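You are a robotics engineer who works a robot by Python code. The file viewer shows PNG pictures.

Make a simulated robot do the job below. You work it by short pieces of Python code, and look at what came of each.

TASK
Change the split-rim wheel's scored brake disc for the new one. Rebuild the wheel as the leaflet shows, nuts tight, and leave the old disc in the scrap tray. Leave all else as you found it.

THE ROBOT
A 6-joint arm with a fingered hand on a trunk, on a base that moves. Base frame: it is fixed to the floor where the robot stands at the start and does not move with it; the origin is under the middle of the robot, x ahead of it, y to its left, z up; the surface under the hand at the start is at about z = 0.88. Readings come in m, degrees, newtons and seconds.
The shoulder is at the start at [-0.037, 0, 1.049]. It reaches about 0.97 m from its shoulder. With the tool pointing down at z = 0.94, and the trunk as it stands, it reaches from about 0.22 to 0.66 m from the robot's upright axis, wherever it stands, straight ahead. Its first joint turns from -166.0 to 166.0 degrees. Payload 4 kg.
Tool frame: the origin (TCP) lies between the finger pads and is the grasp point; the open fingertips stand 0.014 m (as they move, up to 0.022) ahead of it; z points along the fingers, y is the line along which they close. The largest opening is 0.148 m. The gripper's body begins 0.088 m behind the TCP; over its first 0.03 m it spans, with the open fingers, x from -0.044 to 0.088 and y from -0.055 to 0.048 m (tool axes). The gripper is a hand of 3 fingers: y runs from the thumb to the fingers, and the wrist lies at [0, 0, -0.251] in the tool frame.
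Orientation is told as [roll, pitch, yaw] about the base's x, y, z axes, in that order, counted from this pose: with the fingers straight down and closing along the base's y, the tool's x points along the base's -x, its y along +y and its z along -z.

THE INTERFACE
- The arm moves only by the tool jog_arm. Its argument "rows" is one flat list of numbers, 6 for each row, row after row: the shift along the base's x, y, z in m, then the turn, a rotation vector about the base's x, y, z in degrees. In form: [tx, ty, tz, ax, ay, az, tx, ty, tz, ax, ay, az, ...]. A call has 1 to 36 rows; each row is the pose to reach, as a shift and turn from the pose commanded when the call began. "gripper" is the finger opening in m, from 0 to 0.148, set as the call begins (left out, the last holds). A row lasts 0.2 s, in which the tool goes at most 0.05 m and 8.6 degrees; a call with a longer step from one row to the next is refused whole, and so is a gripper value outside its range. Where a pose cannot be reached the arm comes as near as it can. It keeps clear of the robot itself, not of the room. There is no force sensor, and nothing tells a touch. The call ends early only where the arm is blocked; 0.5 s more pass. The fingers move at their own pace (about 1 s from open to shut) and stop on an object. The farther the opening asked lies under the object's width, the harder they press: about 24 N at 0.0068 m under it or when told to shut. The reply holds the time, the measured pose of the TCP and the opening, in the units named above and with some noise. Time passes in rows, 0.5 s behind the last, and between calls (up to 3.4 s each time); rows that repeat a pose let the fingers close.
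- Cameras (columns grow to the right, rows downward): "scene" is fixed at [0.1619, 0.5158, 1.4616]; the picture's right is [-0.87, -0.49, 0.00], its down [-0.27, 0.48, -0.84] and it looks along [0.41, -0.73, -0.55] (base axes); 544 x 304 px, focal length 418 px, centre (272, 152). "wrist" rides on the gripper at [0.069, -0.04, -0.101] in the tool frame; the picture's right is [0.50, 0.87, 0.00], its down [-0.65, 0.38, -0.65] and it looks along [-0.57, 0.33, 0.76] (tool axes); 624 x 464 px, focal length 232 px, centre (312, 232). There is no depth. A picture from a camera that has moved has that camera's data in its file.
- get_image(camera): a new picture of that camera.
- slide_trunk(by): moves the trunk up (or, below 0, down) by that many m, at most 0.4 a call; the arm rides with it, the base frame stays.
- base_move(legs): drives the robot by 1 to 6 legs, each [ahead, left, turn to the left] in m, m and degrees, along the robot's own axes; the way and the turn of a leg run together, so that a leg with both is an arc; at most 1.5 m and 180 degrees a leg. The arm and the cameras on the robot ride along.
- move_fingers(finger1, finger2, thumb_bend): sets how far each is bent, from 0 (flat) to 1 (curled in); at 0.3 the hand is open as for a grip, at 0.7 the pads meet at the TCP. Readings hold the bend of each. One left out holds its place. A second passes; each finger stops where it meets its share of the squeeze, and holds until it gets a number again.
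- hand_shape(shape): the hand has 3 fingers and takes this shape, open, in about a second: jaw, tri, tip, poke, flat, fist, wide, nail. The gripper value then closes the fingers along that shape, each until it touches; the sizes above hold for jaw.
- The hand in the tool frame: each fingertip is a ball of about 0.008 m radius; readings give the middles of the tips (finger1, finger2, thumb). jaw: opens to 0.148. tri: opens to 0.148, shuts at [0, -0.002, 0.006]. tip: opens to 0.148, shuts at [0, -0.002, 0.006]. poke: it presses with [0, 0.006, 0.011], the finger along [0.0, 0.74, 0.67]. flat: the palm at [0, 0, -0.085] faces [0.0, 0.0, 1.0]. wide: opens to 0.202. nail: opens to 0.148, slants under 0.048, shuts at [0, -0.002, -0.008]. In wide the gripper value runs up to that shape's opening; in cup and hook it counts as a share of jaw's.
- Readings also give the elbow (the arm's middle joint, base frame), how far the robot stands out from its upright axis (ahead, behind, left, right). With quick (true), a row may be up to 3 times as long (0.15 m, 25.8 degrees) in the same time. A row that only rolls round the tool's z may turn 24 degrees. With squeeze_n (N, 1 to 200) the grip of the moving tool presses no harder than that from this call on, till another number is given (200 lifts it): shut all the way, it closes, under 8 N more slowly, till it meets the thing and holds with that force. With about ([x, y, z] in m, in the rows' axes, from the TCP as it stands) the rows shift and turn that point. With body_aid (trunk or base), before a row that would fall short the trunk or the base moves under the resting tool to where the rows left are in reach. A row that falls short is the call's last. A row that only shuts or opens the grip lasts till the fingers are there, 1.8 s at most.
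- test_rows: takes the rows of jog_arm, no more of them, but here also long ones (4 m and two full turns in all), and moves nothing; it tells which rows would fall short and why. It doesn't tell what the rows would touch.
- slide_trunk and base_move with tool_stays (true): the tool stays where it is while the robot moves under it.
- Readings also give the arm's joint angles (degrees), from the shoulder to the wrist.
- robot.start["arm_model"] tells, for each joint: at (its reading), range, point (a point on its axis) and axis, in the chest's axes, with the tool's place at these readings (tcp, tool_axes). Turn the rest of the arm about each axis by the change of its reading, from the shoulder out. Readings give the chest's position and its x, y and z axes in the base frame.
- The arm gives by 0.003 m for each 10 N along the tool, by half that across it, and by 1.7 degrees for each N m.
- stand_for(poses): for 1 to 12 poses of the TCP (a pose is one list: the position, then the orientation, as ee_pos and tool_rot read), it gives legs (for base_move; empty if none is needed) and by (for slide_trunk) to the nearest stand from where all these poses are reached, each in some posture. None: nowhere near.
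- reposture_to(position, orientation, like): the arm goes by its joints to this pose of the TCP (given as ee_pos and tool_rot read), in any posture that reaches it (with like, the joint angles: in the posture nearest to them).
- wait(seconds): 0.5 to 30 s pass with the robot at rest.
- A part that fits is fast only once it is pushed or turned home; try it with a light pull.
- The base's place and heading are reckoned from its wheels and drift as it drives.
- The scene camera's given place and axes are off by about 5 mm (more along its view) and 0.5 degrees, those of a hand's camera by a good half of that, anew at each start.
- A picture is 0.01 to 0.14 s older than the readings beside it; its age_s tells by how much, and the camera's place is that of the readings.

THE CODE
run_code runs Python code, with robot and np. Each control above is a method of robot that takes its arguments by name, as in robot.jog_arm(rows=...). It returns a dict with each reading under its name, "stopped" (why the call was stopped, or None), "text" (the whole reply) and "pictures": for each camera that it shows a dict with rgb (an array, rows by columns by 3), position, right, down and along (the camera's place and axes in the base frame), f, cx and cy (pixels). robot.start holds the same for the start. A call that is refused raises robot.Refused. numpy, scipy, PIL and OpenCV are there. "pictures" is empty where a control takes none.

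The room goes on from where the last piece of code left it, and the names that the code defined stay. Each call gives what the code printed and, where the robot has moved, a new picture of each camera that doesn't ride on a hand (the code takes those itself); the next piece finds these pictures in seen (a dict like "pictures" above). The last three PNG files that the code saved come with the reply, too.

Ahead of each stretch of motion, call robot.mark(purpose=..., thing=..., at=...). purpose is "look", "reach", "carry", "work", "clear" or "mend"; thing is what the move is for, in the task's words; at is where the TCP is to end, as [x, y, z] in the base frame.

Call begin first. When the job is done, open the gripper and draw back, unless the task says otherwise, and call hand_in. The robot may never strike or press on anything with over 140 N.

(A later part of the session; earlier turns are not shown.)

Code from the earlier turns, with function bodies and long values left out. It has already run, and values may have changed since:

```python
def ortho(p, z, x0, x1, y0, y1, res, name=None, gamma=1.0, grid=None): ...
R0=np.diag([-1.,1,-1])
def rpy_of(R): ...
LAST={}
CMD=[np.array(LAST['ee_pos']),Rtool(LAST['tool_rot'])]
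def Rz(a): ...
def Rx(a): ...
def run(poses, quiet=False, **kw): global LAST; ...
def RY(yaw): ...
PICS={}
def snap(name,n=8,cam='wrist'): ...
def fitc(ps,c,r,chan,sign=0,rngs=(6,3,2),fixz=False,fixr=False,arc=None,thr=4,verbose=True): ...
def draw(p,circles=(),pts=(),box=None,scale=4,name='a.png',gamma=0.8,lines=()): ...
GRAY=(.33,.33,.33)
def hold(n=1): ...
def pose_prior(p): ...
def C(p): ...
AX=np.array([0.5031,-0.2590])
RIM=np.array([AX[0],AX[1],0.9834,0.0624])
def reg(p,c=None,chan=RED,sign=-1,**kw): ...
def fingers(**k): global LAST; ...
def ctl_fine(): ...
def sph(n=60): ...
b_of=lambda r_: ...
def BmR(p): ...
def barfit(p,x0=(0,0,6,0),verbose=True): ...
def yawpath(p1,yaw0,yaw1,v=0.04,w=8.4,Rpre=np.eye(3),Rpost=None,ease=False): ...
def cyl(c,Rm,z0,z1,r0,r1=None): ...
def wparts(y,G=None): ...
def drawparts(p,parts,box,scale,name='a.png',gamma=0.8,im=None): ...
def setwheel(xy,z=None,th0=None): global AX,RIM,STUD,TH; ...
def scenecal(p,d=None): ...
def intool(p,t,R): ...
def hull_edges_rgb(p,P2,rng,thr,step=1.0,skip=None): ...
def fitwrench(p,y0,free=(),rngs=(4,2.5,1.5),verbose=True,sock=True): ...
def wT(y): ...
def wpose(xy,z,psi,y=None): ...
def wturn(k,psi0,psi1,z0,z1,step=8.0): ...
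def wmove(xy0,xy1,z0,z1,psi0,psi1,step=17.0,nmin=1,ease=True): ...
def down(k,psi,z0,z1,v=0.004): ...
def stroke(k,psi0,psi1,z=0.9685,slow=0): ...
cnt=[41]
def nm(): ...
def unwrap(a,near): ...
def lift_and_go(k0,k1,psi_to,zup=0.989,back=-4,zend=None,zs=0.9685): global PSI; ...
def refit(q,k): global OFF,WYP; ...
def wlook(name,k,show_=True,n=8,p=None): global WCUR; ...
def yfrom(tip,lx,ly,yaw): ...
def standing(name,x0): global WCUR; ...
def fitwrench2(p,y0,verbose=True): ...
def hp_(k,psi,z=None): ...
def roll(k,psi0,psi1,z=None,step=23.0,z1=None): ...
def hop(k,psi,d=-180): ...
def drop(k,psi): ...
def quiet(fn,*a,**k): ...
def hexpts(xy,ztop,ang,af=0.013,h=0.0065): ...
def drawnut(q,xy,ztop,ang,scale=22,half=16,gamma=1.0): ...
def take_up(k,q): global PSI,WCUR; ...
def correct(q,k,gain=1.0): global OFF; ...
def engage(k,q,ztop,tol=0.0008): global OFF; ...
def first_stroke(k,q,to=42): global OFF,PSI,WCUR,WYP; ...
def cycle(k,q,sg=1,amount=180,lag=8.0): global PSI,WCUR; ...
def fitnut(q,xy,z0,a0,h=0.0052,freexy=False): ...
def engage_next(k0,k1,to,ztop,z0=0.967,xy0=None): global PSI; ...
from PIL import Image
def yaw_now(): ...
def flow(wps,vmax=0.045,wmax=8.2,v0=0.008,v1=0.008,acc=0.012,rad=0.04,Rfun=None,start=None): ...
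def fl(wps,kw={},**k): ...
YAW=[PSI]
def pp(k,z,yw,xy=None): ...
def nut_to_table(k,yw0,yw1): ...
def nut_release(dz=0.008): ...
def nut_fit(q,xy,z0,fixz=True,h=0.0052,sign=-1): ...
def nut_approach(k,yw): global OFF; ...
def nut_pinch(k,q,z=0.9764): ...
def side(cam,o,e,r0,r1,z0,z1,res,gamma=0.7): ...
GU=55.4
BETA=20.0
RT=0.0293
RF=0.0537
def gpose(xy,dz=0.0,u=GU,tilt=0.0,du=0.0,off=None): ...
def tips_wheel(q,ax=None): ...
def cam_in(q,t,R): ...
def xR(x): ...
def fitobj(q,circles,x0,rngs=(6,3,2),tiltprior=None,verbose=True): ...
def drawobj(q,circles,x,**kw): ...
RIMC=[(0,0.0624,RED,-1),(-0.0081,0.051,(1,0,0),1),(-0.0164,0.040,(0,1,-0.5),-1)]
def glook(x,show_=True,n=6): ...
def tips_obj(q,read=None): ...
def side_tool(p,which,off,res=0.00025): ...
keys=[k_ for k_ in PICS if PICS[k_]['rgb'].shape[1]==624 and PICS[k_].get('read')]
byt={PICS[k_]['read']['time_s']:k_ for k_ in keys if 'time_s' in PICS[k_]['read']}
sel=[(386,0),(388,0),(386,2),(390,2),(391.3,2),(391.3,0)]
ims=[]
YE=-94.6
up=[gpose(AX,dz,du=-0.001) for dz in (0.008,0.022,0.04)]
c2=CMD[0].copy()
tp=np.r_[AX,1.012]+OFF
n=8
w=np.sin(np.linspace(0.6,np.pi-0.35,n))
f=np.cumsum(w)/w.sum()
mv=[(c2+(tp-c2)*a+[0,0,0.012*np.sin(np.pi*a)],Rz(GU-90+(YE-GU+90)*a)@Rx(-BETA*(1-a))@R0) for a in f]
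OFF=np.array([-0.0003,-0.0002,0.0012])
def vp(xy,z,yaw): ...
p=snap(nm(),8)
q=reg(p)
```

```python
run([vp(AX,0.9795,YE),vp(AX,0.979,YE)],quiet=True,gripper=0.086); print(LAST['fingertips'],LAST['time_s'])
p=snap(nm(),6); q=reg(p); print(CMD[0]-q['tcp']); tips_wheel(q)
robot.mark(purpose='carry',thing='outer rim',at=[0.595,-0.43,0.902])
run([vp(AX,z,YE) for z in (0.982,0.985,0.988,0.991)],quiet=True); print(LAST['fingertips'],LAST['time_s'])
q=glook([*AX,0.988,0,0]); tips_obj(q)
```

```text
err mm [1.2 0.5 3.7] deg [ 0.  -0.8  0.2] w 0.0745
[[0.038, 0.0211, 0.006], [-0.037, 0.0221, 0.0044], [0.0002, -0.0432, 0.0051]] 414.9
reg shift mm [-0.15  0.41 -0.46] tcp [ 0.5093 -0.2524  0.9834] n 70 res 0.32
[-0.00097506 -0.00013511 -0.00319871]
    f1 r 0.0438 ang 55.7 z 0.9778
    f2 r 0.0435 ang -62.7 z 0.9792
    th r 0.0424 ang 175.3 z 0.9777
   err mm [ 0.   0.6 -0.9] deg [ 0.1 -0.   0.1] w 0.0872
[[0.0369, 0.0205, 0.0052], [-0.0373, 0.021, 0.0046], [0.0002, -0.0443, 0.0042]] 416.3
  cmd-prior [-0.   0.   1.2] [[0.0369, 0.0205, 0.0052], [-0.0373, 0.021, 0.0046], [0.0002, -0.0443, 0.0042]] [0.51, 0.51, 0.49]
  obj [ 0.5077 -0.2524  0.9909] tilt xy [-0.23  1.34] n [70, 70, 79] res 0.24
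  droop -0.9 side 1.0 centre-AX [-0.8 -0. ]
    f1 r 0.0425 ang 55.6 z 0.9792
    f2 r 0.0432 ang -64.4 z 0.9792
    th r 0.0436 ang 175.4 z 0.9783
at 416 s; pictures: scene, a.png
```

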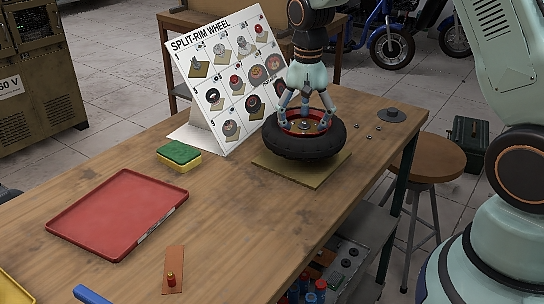

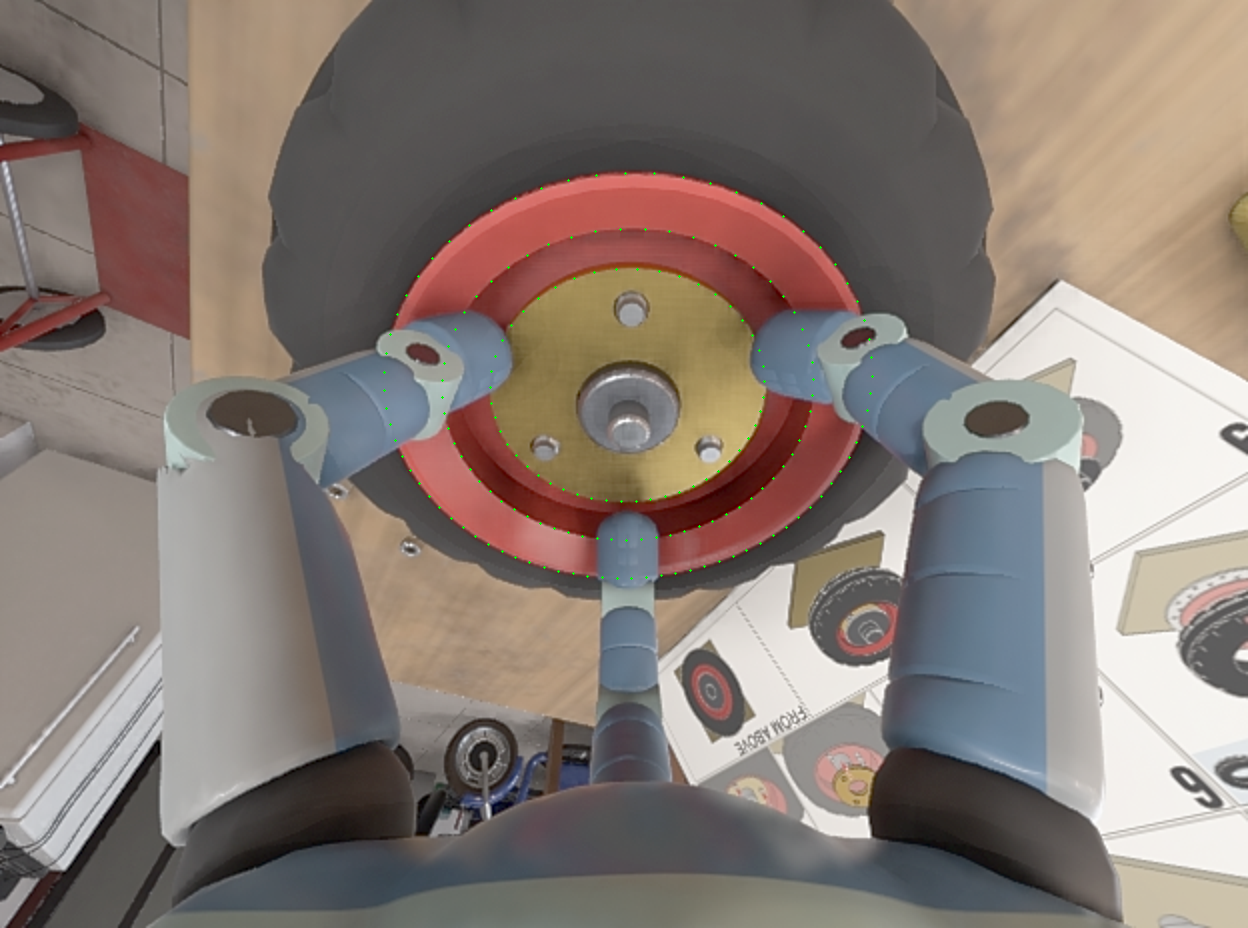

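```python
rel0=q['rel']
run([vp(AX+[0.0003,0],z,YE) for z in (0.994,0.998,1.003,1.010,1.018,1.024)],quiet=True)
q=glook([*AX,1.024,0,1]); tips_obj(q); print('creep mm',np.round((q['rel'][0]-rel0[0])*1000,2))
```

```text
err mm [-1.6  1.3  1.5] deg [ 0.2 -0.   0.1] w 0.1118
  cmd-prior [ 1.4 -0.7 -1. ] [[0.0455, 0.0275, 0.0065], [-0.0462, 0.0273, 0.0058], [-0.0007, -0.0532, 0.0057]] [0.45, 0.45, 0.36]
  obj [ 0.5038 -0.2459  1.0429] tilt xy [10.67  4.84] n [7, 57, 50] res 0.69
  droop 6.0 side 10.0 centre-AX [-4.8  6.4]
    f1 r 0.0490 ang 41.7 z 0.9567
    f2 r 0.0639 ang -63.6 z 0.9735
    th r 0.0481 ang -171.6 z 0.9577
creep mm [  5.59  -3.32 -16.91]
at 418 s; pictures: scene, a.png
```

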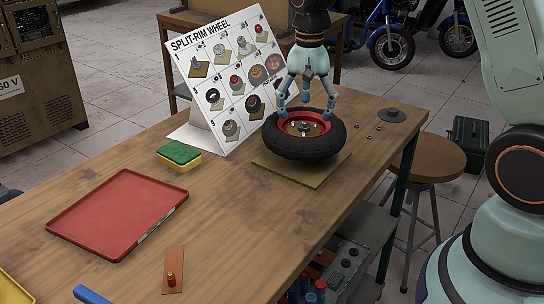

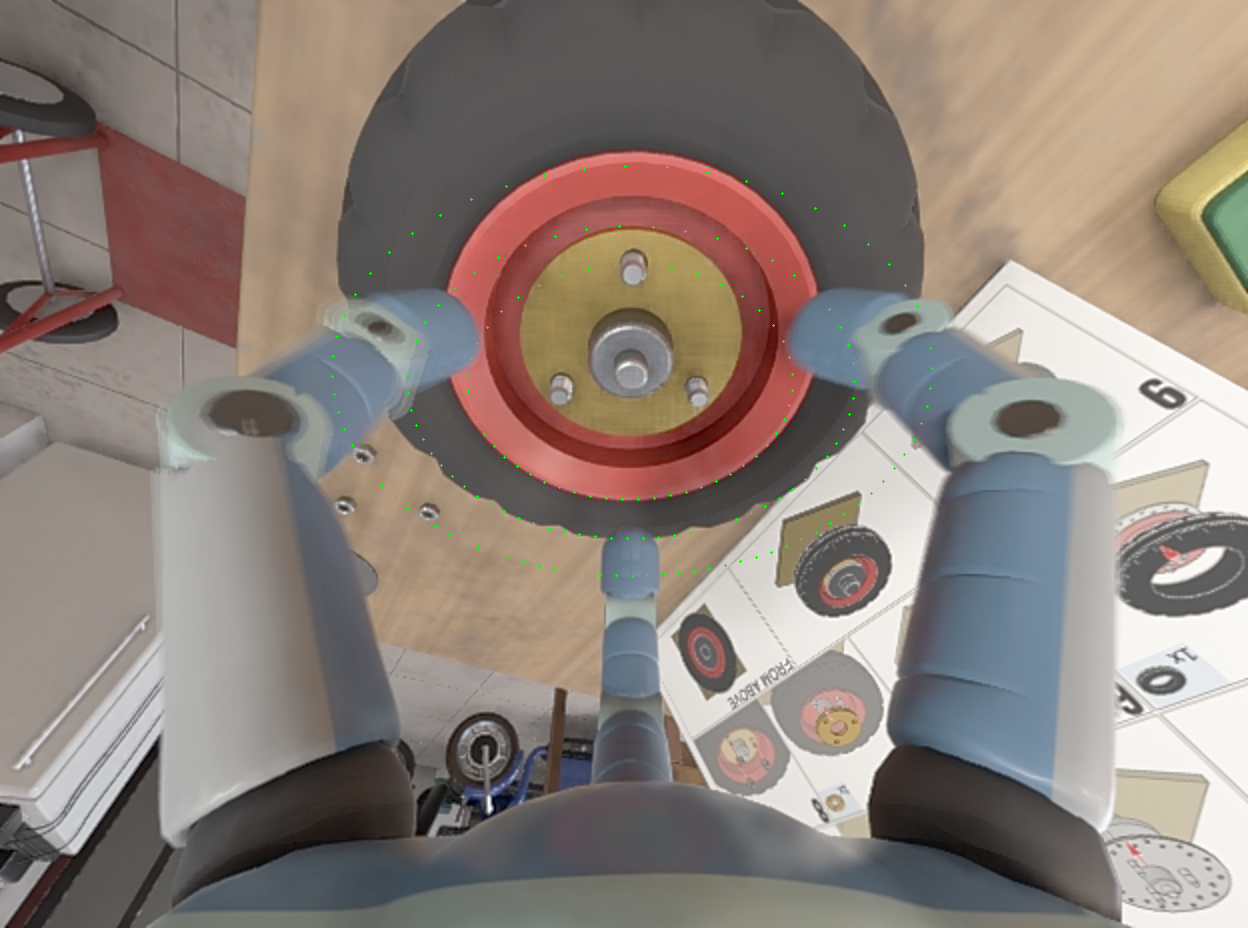

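```python
p=snap(nm(),8); q=reg(p); print('cmd-true',np.round((CMD[0]-q['tcp'])*1000,2)); x=fitobj(q,RIMC,[*RIM[:3],0,0])
# spigot and peg against the rim
for nme,c,r_,sg in (('peg',np.r_[AX,0.990],0.0050,-1),('spigot',np.r_[AX,0.977],0.0145,0)):
    fitc([q],c,r_,GRAY,sg,fixz=True,rngs=(2,1.5,1.5))
im1=ortho(q,0.967,AX[0]-0.045,AX[0]+0.045,AX[1]-0.045,AX[1]+0.045,0.00013,gamma=0.7)
pk=[k_ for k_ in PICS if PICS[k_].get('read') and PICS[k_]['read'].get('time_s')==416.3][0]
q2=C(PICS[pk]); im2=ortho(q2,0.9745,AX[0]-0.045,AX[0]+0.045,AX[1]-0.045,AX[1]+0.045,0.00013,gamma=0.7)
Image.fromarray(np.hstack([im1,im2])).save('a.png')
```

```text
reg shift mm [ 0.32  0.32 -0.97] tcp [ 0.5075 -0.2518  1.0252] n 76 res 0.09
cmd-true [ 1.06 -0.79 -0.03]
  obj [ 0.5086 -0.2523  0.9834] tilt xy [-0.16 -0.03] n [76, 90, 90] res 0.13
circle [ 0.5078 -0.2505  0.99    0.0051] n [90] med res px 0.22
circle [ 0.5088 -0.2527  0.977   0.0138] n [90] med res px 0.22
at 418 s; pictures: a.png
```

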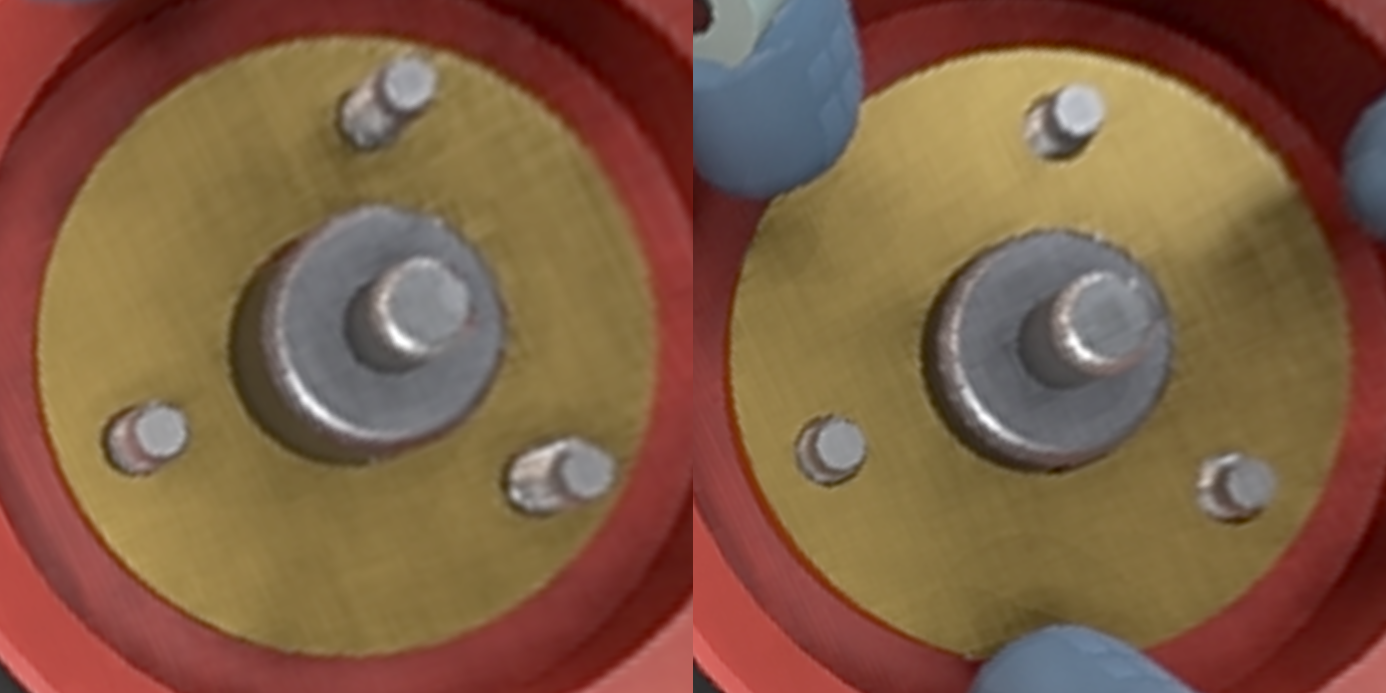

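```python
robot.mark(purpose='mend',thing='outer rim',at=[float(AX[0]),float(AX[1]),0.982])
OFF=np.array([-0.0003,-0.0002,0.0012])
run([vp(AX,z,YE) for z in (1.020,1.012,1.002,0.993,0.986,0.9825,0.9812)],quiet=True,gripper=0.058); print(LAST['fingertips'],LAST['time_s'])
p=snap(nm(),6); q=reg(p); print(np.round((CMD[0]-q['tcp'])*1000,2)); tips_wheel(q)
EXP=dict(finger1=b_of(0.048),finger2=b_of(0.048),thumb_bend=b_of(0.047))
fingers(**EXP)
p=snap(nm(),6); q=reg(p); print(np.round((CMD[0]-q['tcp'])*1000,2),rpy_of(q['R'])); tips_wheel(q)
draw(q,scale=2,name='a.png',gamma=0.6,pts=[q['tcp']+q['R']@np.array(t) for t in LAST['fingertips']]);
Image.fromarray(np.hstack([side_tool(p,0,0.0095),side_tool(p,2,0.0095)])).save('b.png')
```

```text
err mm [-0.1  1.5  1.7] deg [ 0.2 -0.   0.1] w 0.0572
[[0.0319, 0.0181, 0.0067], [-0.031, 0.0176, 0.0058], [-0.0007, -0.0362, 0.0059]] 420.1
reg shift mm [ 0.18 -0.16 -1.24] tcp [ 0.508  -0.2522  0.9829] n 71 res 0.16
[ 0.26 -0.34 -0.5 ]
    f1 r 0.0365 ang 56.8 z 0.9763
    f2 r 0.0353 ang -65.6 z 0.9770
    th r 0.0368 ang 176.4 z 0.9770
  fingers None [0.51, 0.51, 0.49] [[37.7, 19.7, 4.9], [-38.2, 20.6, 5.6], [0.7, -46.6, 6.6]] [0.5094, -0.2514, 0.9853]
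reg shift mm [ 0.9  -0.42 -1.  ] tcp [ 0.5099 -0.2524  0.9844] n 70 res 0.26
[-1.58 -0.22 -1.98] [ -0.13619851  -0.00629339 -94.46442773]
    f1 r 0.0432 ang 56.5 z 0.9794
    f2 r 0.0439 ang -64.6 z 0.9787
    th r 0.0454 ang 174.5 z 0.9779
at 421 s; pictures: scene, a.png, b.png
```

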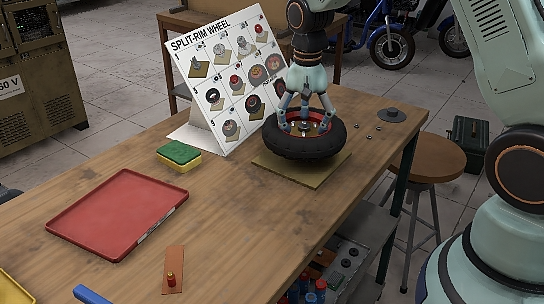

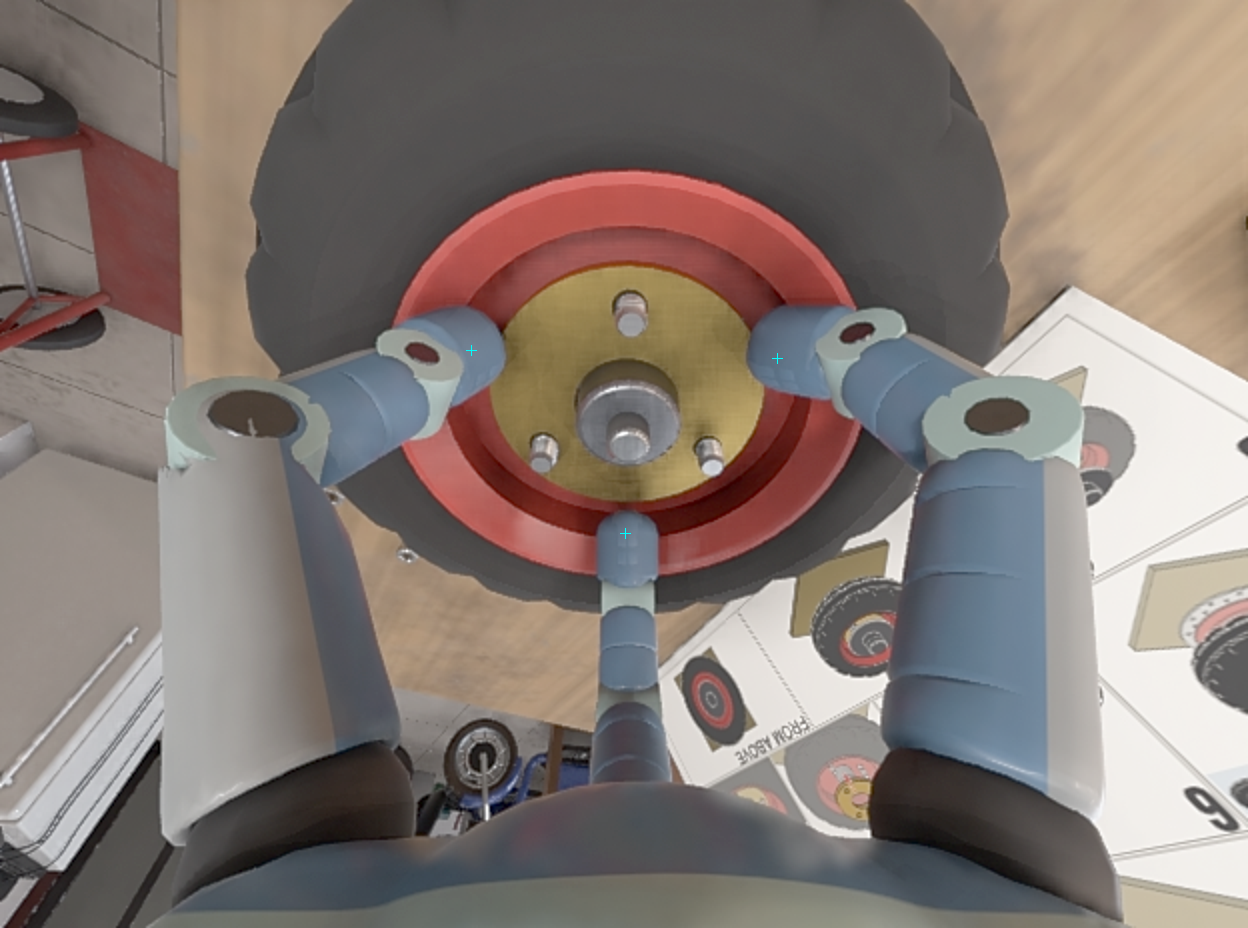

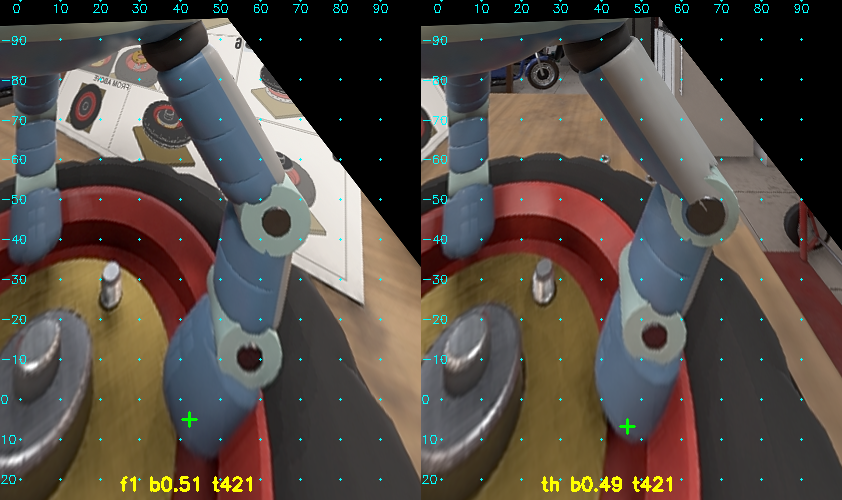

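```python
def hubreg(q,verbose=True):
    """shift the camera so that the spigot's top sits on the hub's axis (z kept)"""
    x,E=fitc([q],np.r_[AX,0.977],0.0138,GRAY,0,fixz=True,fixr=True,rngs=(2.5,1.5,1.5),verbose=False); return x[:2]-AX
def rlook(z,show_=True,n=6,xy=None,hub=True):
    p=snap(nm(),n); q=C(p); q['tcp'],q['R']=pose_prior(p)
    x=fitobj(q,RIMC,[*(AX if xy is None else xy),z,0,0],rngs=(8,4,3,2)); q['x']=x; q['rel']=(q['R'].T@(x[:3]-q['tcp']),q['R'].T@xR(x))
    d=hubreg(q) if hub else np.zeros(2)
    print('  rim-hub mm',np.round((x[:2]-AX-d)*1000,2),'hub seen off',np.round(d*1000,2),'cmd-prior',np.round((CMD[0]-q['tcp'])*1000,1),'rim in hand',np.round(q['rel'][0]*1000,2),'tilt in hand',np.round(np.degrees(q['rel'][1][:2,2]),1),LAST['bend'],np.round(np.array(LAST['fingertips'])*1000,1).tolist())
    if show_: drawobj(q,RIMC,x,scale=3,box=(150,60,480,330),gamma=0.6)
    return q
q=rlook(0.984,show_=False)
robot.mark(purpose='carry',thing='outer rim',at=[0.595,-0.43,0.902])
run([vp(AX+[0.0013,-0.0002],0.982,YE),vp(AX+[0.0024,-0.0003],0.9845,YE),vp(AX+[0.0026,-0.0004],0.988,YE),vp(AX+[0.0026,-0.0004],0.991,YE)],quiet=True)
q=rlook(0.991)
```

```text
obj [ 0.5075 -0.252   0.9843] tilt xy [-0.23 -0.43] n [70, 70, 80] res 0.25
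  rim-hub mm [-1.28  0.76] hub seen off [ 0.18 -0.34] cmd-prior [-0.7 -0.6 -3. ] rim in hand [-0.14 -1.46  1.09] tilt in hand [ 0.2 -0.6] [0.51, 0.51, 0.49] [[37.7, 19.7, 4.9], [-38.2, 20.6, 5.6], [0.7, -46.6, 6.6]]
   err mm [-2.2  0.8  0.5] deg [0.2 0.9 0.1] w 0.0691
  obj [ 0.5047 -0.2522  0.9899] tilt xy [ 0.26 -8.72] n [70, 69, 82] res 0.65
  rim-hub mm [-3.49 -0.17] hub seen off [-0.39  0.3 ] cmd-prior [ 0.9 -0.1 -1.7] rim in hand [ 0.21 -5.3   4.07] tilt in hand [-0.8 -9.4] [0.51, 0.51, 0.43] [[37.7, 19.7, 4.9], [-38.2, 20.6, 5.6], [0.3, -54.9, 4.8]]
at 422 s; pictures: scene, a.png
```

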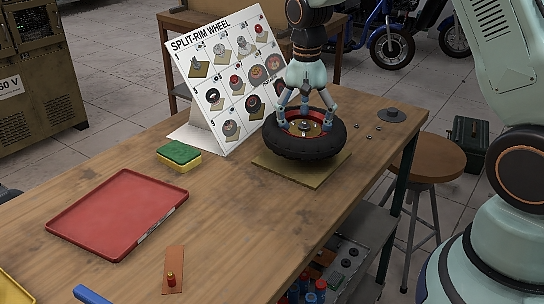

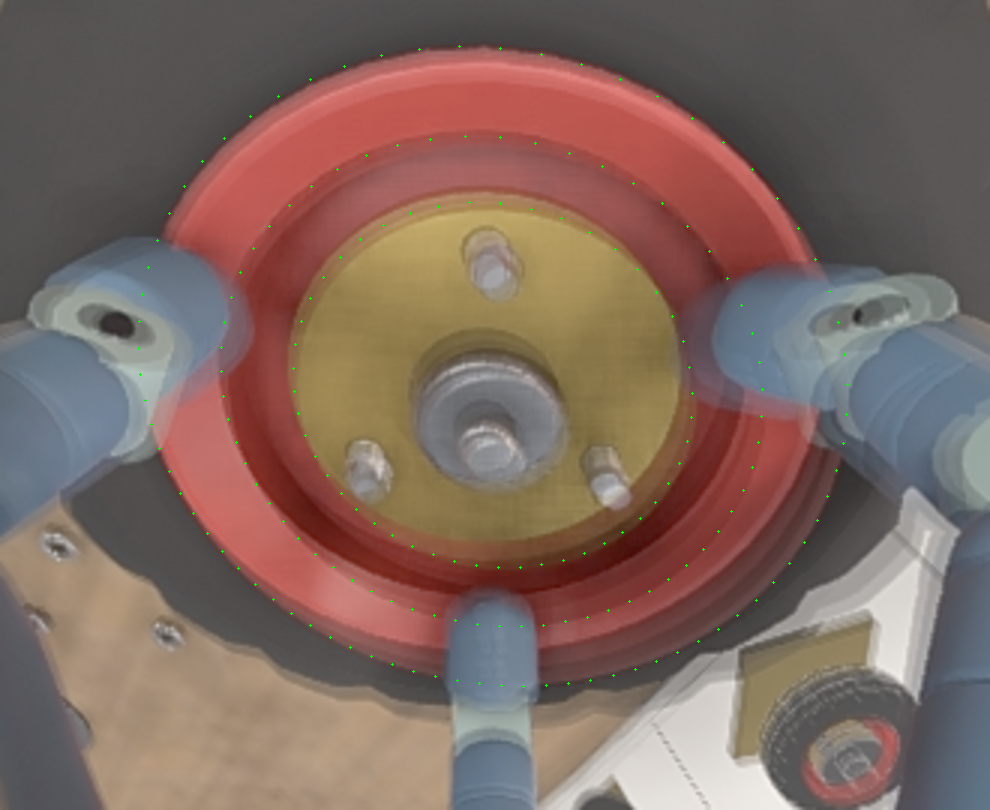

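```python
T=ctl_fine(); print(np.round((T-CMD[0])@CMD[1]*1000,1))
q=rlook(0.984)
p=PICS['w%d'%cnt[0]]
Image.fromarray(np.hstack([side_tool(p,0,0.0095),side_tool(p,2,0.0095)])).save('b.png')
print(robot.get_image(camera='wrist')['text'][:300])
```

```text
[[ 45.4  26.    6.2]
 [-44.7  26.    6.2]
 [  0.3 -61.1   5.2]]
  obj [ 0.5065 -0.2522  0.9838] tilt xy [-0.34 -0.82] n [73, 79, 90] res 0.17
  rim-hub mm [-1.19 -0.16] hub seen off [-0.87  0.36] cmd-prior [ 0.4 -0.2 -2.3] rim in hand [ 0.3  -3.89 10.67] tilt in hand [ 0.4 -1.6] [0.51, 0.51, 0.43] [[37.7, 19.7, 4.9], [-38.2, 20.6, 5.6], [0.3, -54.9, 4.8]]
taken
at 422 s; pictures: scene, a.png, b.png
```

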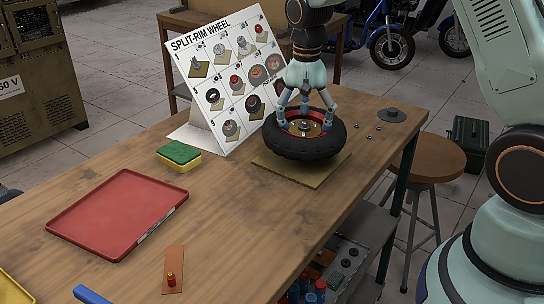

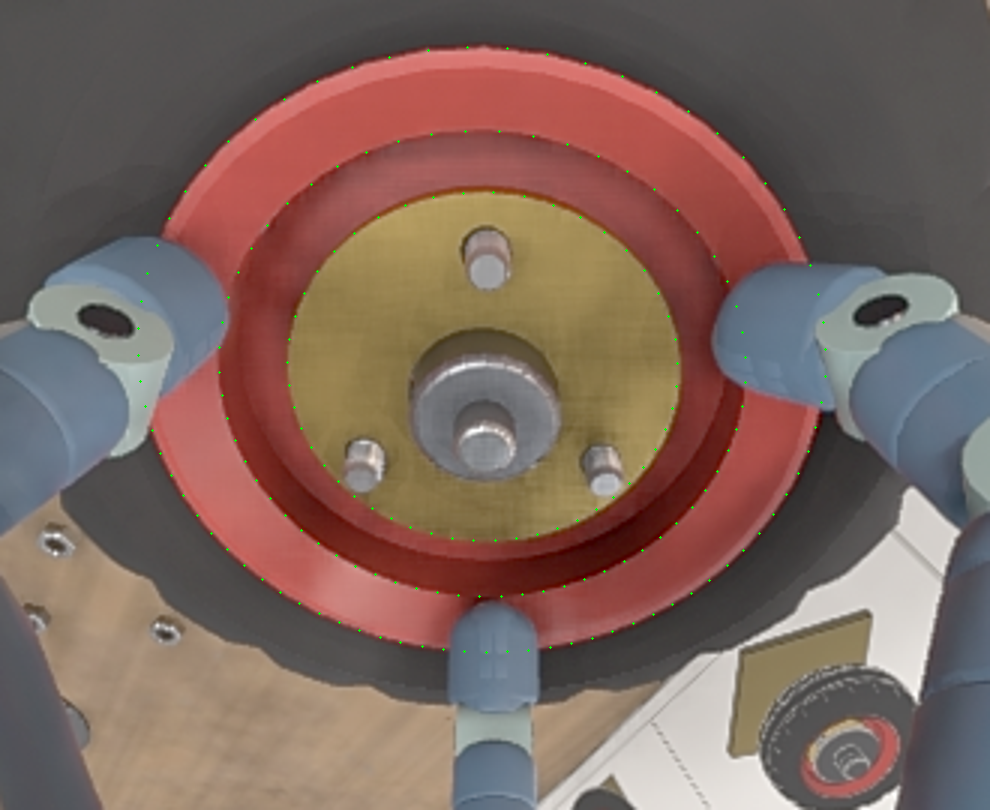

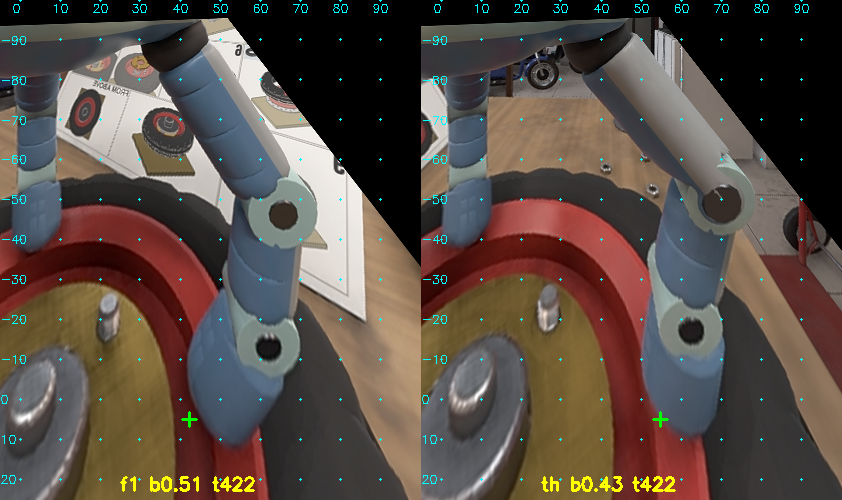

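```python
robot.mark(purpose='mend',thing='outer rim',at=[float(AX[0]),float(AX[1]),0.982])
OFF=np.array([0.0,-0.0003,0.0012])
run([vp(AX+[0.0015,0],0.992,YE),vp(AX+[0.0005,0],0.992,YE),vp(AX,0.989,YE),vp(AX,0.985,YE),vp(AX,0.9822,YE)],quiet=True,gripper=0.062); print(LAST['fingertips'],LAST['time_s'])
q=rlook(0.984,show_=False); tips_obj(q)
run([vp(AX,0.9818,YE),vp(AX,0.9818,YE),vp(AX,0.9818,YE)],quiet=True,gripper=0.078); print(LAST['time_s'])
q=rlook(0.984); tips_obj(q)
p=PICS['w%d'%cnt[0]]
Image.fromarray(np.hstack([side_tool(p,0,0.0095),side_tool(p,2,0.0095)])).save('b.png')
```

```text
err mm [-4.8  0.8  8. ] deg [0.3 2.2 0.1] w 0.0875
[[0.032, 0.0193, 0.006], [-0.0329, 0.0191, 0.0063], [0.0001, -0.0534, 0.0069]] 423.9
  obj [ 0.5065 -0.253   0.9866] tilt xy [-0.65 -5.56] n [72, 75, 76] res 0.21
  rim-hub mm [-2.09  0.1 ] hub seen off [-0.01 -0.68] cmd-prior [ 4.8  0.2 -8.2] rim in hand [0.08 2.89 4.9 ] tilt in hand [ 0.3 -7.8] [0.54, 0.54, 0.4] [[32.0, 19.3, 6.0], [-32.9, 19.1, 6.3], [0.1, -53.4, 6.9]]
    f1 r 0.0358 ang 58.8 z 0.9802
    f2 r 0.0366 ang -68.7 z 0.9796
    th r 0.0560 ang 175.6 z 0.9891
   err mm [0.4 1.2 2.5] deg [0.1 0.3 0.2] w 0.0746
429.2
  obj [ 0.5088 -0.252   0.9839] tilt xy [-0.29 -0.14] n [71, 71, 80] res 0.25
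  rim-hub mm [0.04 0.76] hub seen off [ 0.21 -0.35] cmd-prior [-0.4 -0.6 -2.1] rim in hand [ 0.14 -0.16  1.18] tilt in hand [ 0.4 -0.4] [0.51, 0.51, 0.49] [[36.9, 21.8, 5.7], [-38.8, 23.0, 5.8], [0.4, -44.7, 4.9]]
    f1 r 0.0428 ang 54.8 z 0.9790
    f2 r 0.0453 ang -63.7 z 0.9784
    th r 0.0446 ang 175.2 z 0.9800
at 429 s; pictures: scene, a.png, b.png
```

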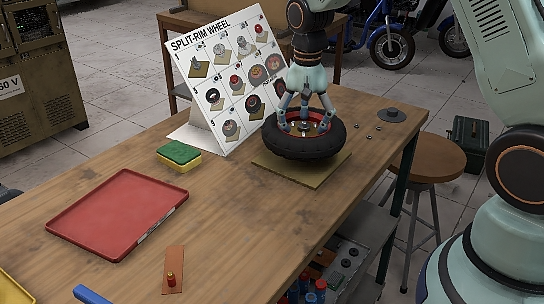

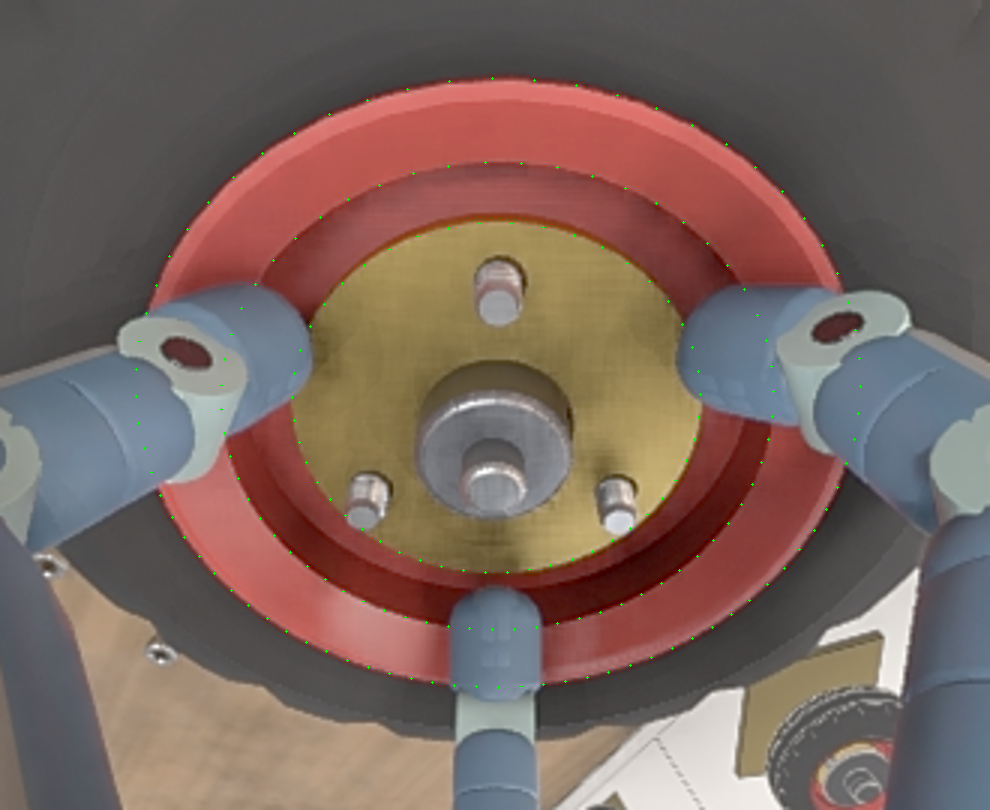

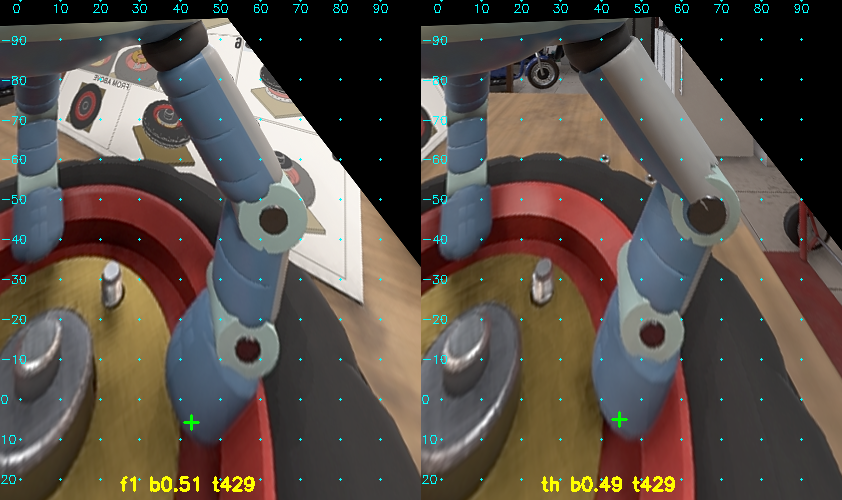

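```python
run([vp(AX,0.9826,YE)],quiet=True,gripper=0.064); print(LAST['time_s'])
q=rlook(0.984,show_=False); tips_obj(q)
run([vp(AX,0.9816,YE),vp(AX,0.9812,YE)],quiet=True,gripper=0.078); print(LAST['time_s'])
q=rlook(0.984); tips_obj(q)
```

```text
err mm [0.1 1.3 0.1] deg [0.2 0.1 0.2] w 0.0602
429.9
  obj [ 0.5093 -0.2523  0.9836] tilt xy [-0.32 -0.07] n [72, 70, 68] res 0.24
  rim-hub mm [0.19 0.56] hub seen off [ 0.53 -0.43] cmd-prior [-0.8 -0.4 -0.2] rim in hand [ 0.06 -0.04  0.36] tilt in hand [ 0.5 -0.2] [0.56, 0.55, 0.53] [[30.5, 17.3, 5.4], [-31.0, 17.9, 5.2], [-0.2, -37.0, 5.7]]
    f1 r 0.0351 ang 56.0 z 0.9786
    f2 r 0.0358 ang -64.4 z 0.9782
    th r 0.0370 ang 175.9 z 0.9782
   err mm [0.  0.9 1.5] deg [ 0.1 -0.   0.3] w 0.0715
430.8
  obj [ 0.5084 -0.2526  0.9833] tilt xy [-0.19  0.02] n [72, 70, 78] res 0.25
  rim-hub mm [-0.29  0.22] hub seen off [ 0.1  -0.39] cmd-prior [-0.2  0.2 -1.3] rim in hand [ 0.28 -0.38  0.39] tilt in hand [0.4 0. ] [0.51, 0.51, 0.5] [[37.5, 20.4, 5.7], [-36.7, 22.1, 4.7], [0.3, -44.3, 5.8]]
    f1 r 0.0427 ang 56.5 z 0.9783
    f2 r 0.0433 ang -63.0 z 0.9789
    th r 0.0439 ang 175.6 z 0.9780
at 431 s; pictures: scene, a.png
```

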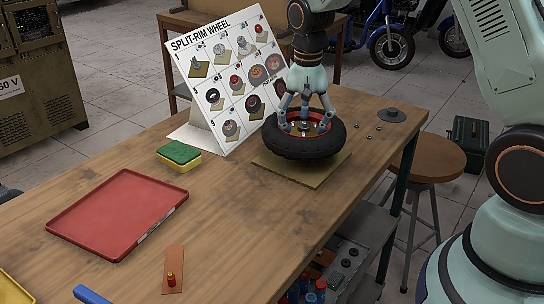

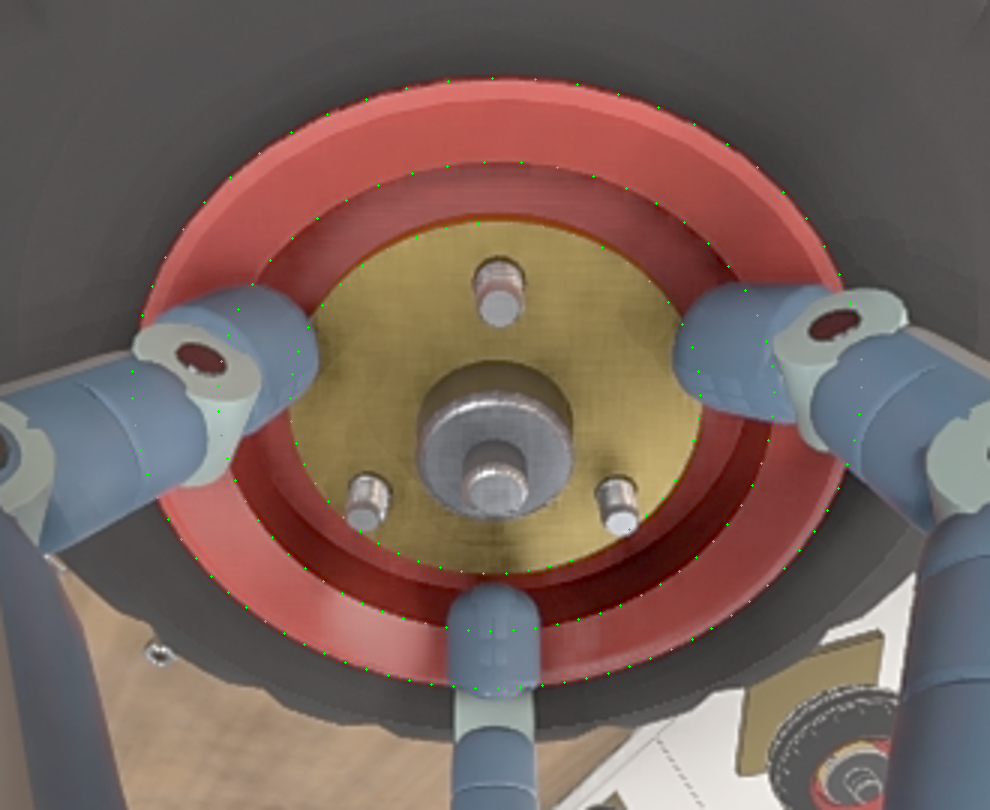

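```python
robot.mark(purpose='carry',thing='outer rim',at=[0.595,-0.43,0.902])
run([vp(AX+[0.0004,0],0.9835,YE),vp(AX+[0.0009,-0.0002],0.987,YE),vp(AX+[0.0011,-0.0003],0.991,YE)],quiet=True); print(LAST['time_s'])
q=rlook(0.990); tips_obj(q)
```

```text
err mm [-0.2 -0.6  0.1] deg [0.2 0.1 0.2] w 0.0605
432.1
  obj [ 0.5093 -0.2529  0.9839] tilt xy [-0.25 -0.05] n [76, 71, 72] res 0.24
  rim-hub mm [-0.48  0.22] hub seen off [ 1.25 -0.77] cmd-prior [-0.2  1.2 -0.1] rim in hand [ 1.21 -0.66  8.34] tilt in hand [ 0.4 -0.1] [0.58, 0.58, 0.53] [[28.0, 16.4, 2.9], [-26.6, 16.0, 2.6], [0.0, -35.3, 4.1]]
    f1 r 0.0317 ang 53.1 z 0.9890
    f2 r 0.0325 ang -63.5 z 0.9889
    th r 0.0347 ang 177.7 z 0.9877
at 432 s; pictures: scene, a.png
```

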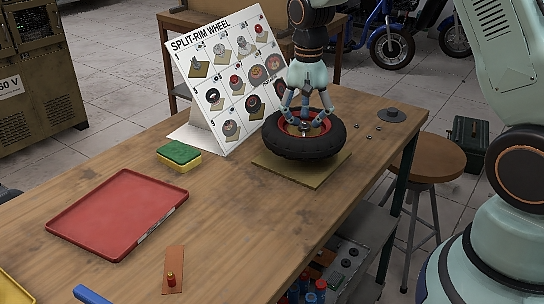

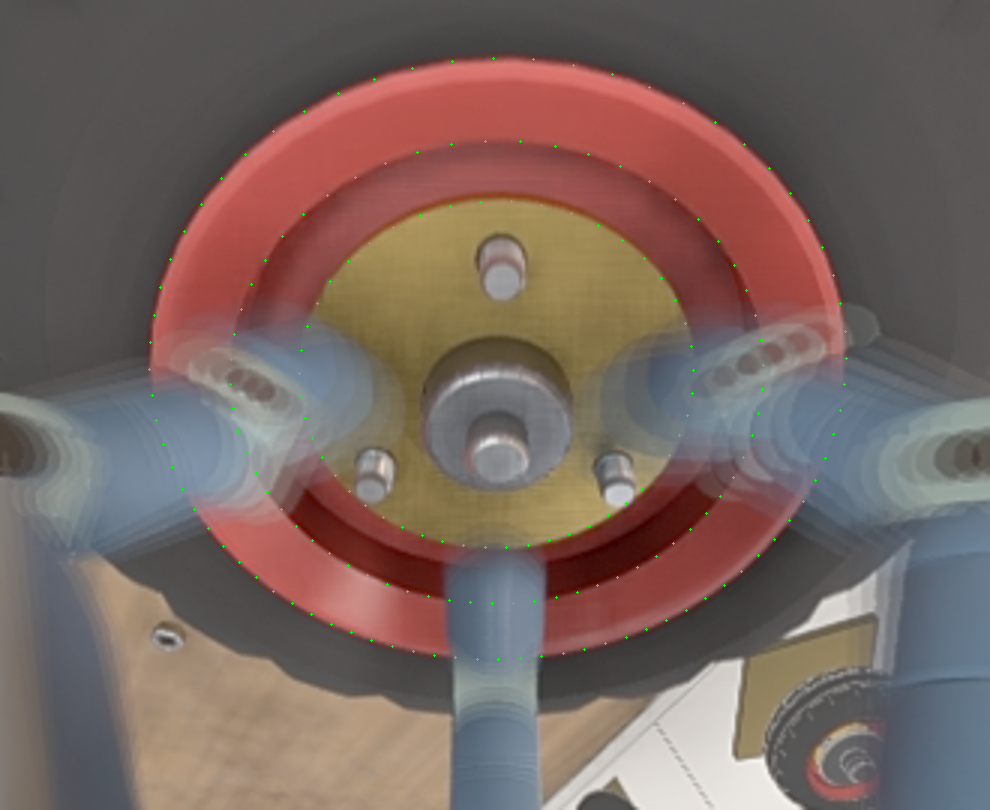

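```python
T=ctl_fine(); print(np.round((T-CMD[0])@CMD[1]*1000,1))
q=rlook(0.984)
print(LAST['text'])
```

```text
[[ 39.3  21.8   6.2]
 [-38.6  21.9   6.2]
 [  0.3 -46.1   6.2]]
  obj [ 0.5092 -0.2527  0.9835] tilt xy [-0.2  0. ] n [69, 73, 84] res 0.22
  rim-hub mm [-0.47 -0.  ] hub seen off [ 1.06 -0.32] cmd-prior [-0.4  1.3 -0.2] rim in hand [ 1.52 -1.    8.91] tilt in hand [ 0.4 -0.1] [0.58, 0.58, 0.53] [[28.0, 16.4, 2.9], [-26.6, 16.0, 2.6], [0.0, -35.3, 4.1]]
time_s: 432.1
ee_pos: [0.5095, -0.2536, 0.9923]
tool_rot: [-0.1, 0.2, -94.4]
gripper_width: 0.0605
shape: wide
bend: [0.58, 0.58, 0.53]
fingertips: [[0.028, 0.0164, 0.0029], [-0.0266, 0.016, 0.0026], [0.0, -0.0353, 0.0041]]
joint angles: [24.2, 23.8, 0.0, 105.9, 3.5, 45.2, -21.8]
elbow: [0.2657, -0.1372, 1.4622]
joints allow a turn about the tool's z of: [190.0, -150.0]
trunk travel left (down, up): [-0.299, 0.018]
robot x, y, heading: [0.0755, -0.0615, 0.4]
stands out: [0.489, 0.26, 0.352, 0.264]
chest position: [0.0318, -0.0622, 1.155]
chest axes: [[0.9949, 0.0066, -0.1009], [-0.0066, 1.0, 0.0001], [0.1009, 0.0006, 0.9949]]
at 433 s; pictures: scene, a.png
```

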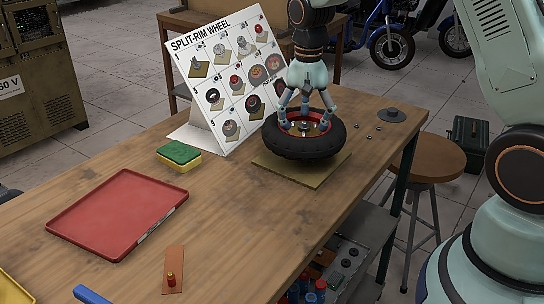

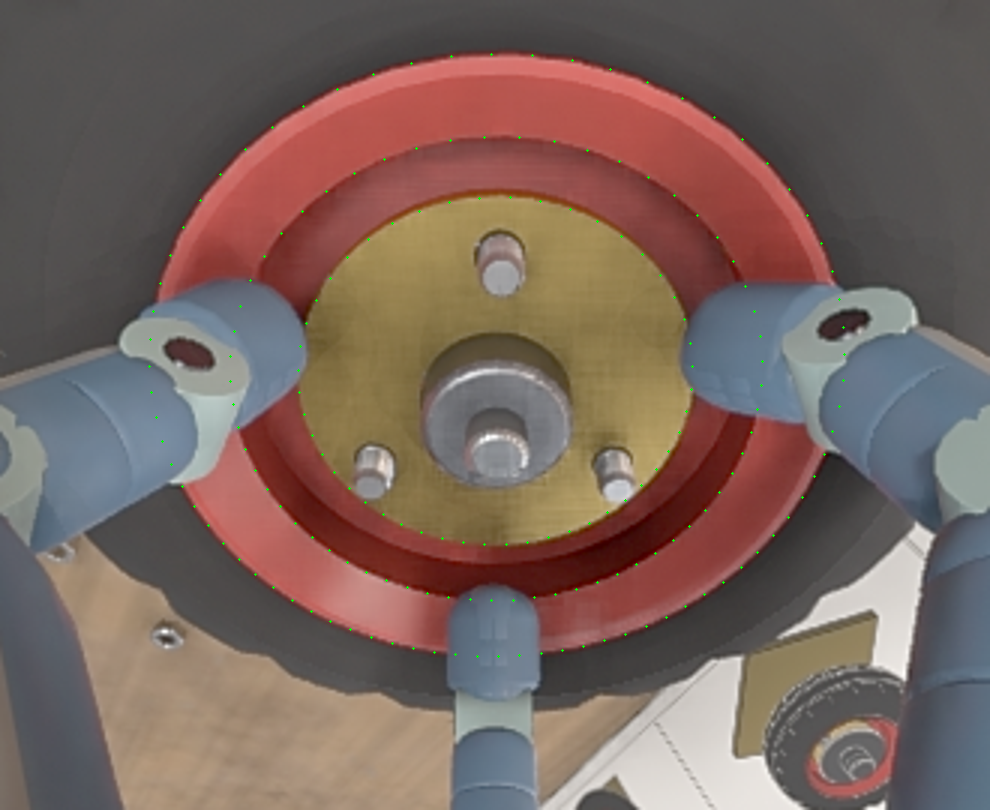

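```python
OFF=np.array([-0.0016,-0.0007,0.0008])
tg,Rg=gpose(AX); robot.mark(purpose='mend',thing='tyre',at=[float(v) for v in tg])
c=CMD[0].copy(); quiet(run,[(c+[0,0,0.008],RY(YE)),(c+[0,0,0.02],RY(YE))])
c2=CMD[0].copy(); tp=tg+[0,0,0.04]; n=8; w=np.sin(np.linspace(0.6,np.pi-0.35,n)); f=np.cumsum(w)/w.sum()
mv=[(c2+(tp-c2)*a+[0,0,0.012*np.sin(np.pi*a)],Rz(YE+(GU-90-YE)*a)@Rx(-BETA*a)@R0) for a in f]
quiet(run,mv,gripper=0.112,quick=True)
fingers(finger1=b_of(RF+0.010),finger2=b_of(RF+0.010),thumb_bend=b_of(RT+0.004))
run([gpose(AX,dz) for dz in (0.031,0.019,0.010,0.004,0.0)],quiet=True)
p=snap(nm(),8); q=reg(p); print(CMD[0]-q['tcp']); tips_wheel(q)
draw(q,scale=2,name='a.png',gamma=0.6,pts=[q['tcp']+q['R']@np.array(t) for t in LAST['fingertips']]);
```

```text
fingers None [0.39, 0.39, 0.56] [[57.3, 32.9, 6.6], [-56.7, 33.4, 5.9], [0.0, -33.6, 6.3]] [0.5481, -0.1929, 1.0105]
   err mm [0.2 0.8 0.1] deg [-0.1 -0.   0.3] w 0.0731
reg shift mm [ 0.72  1.19 -0.64] tcp [ 0.5487 -0.1922  0.9717] n 62 res 0.2
[-0.00079843 -0.00152363  0.00038986]
    f1 r 0.1164 ang 85.6 z 0.9541
    f2 r 0.1160 ang 26.8 z 0.9548
    th r 0.0386 ang 56.9 z 0.9774
at 438 s; pictures: scene, a.png
```

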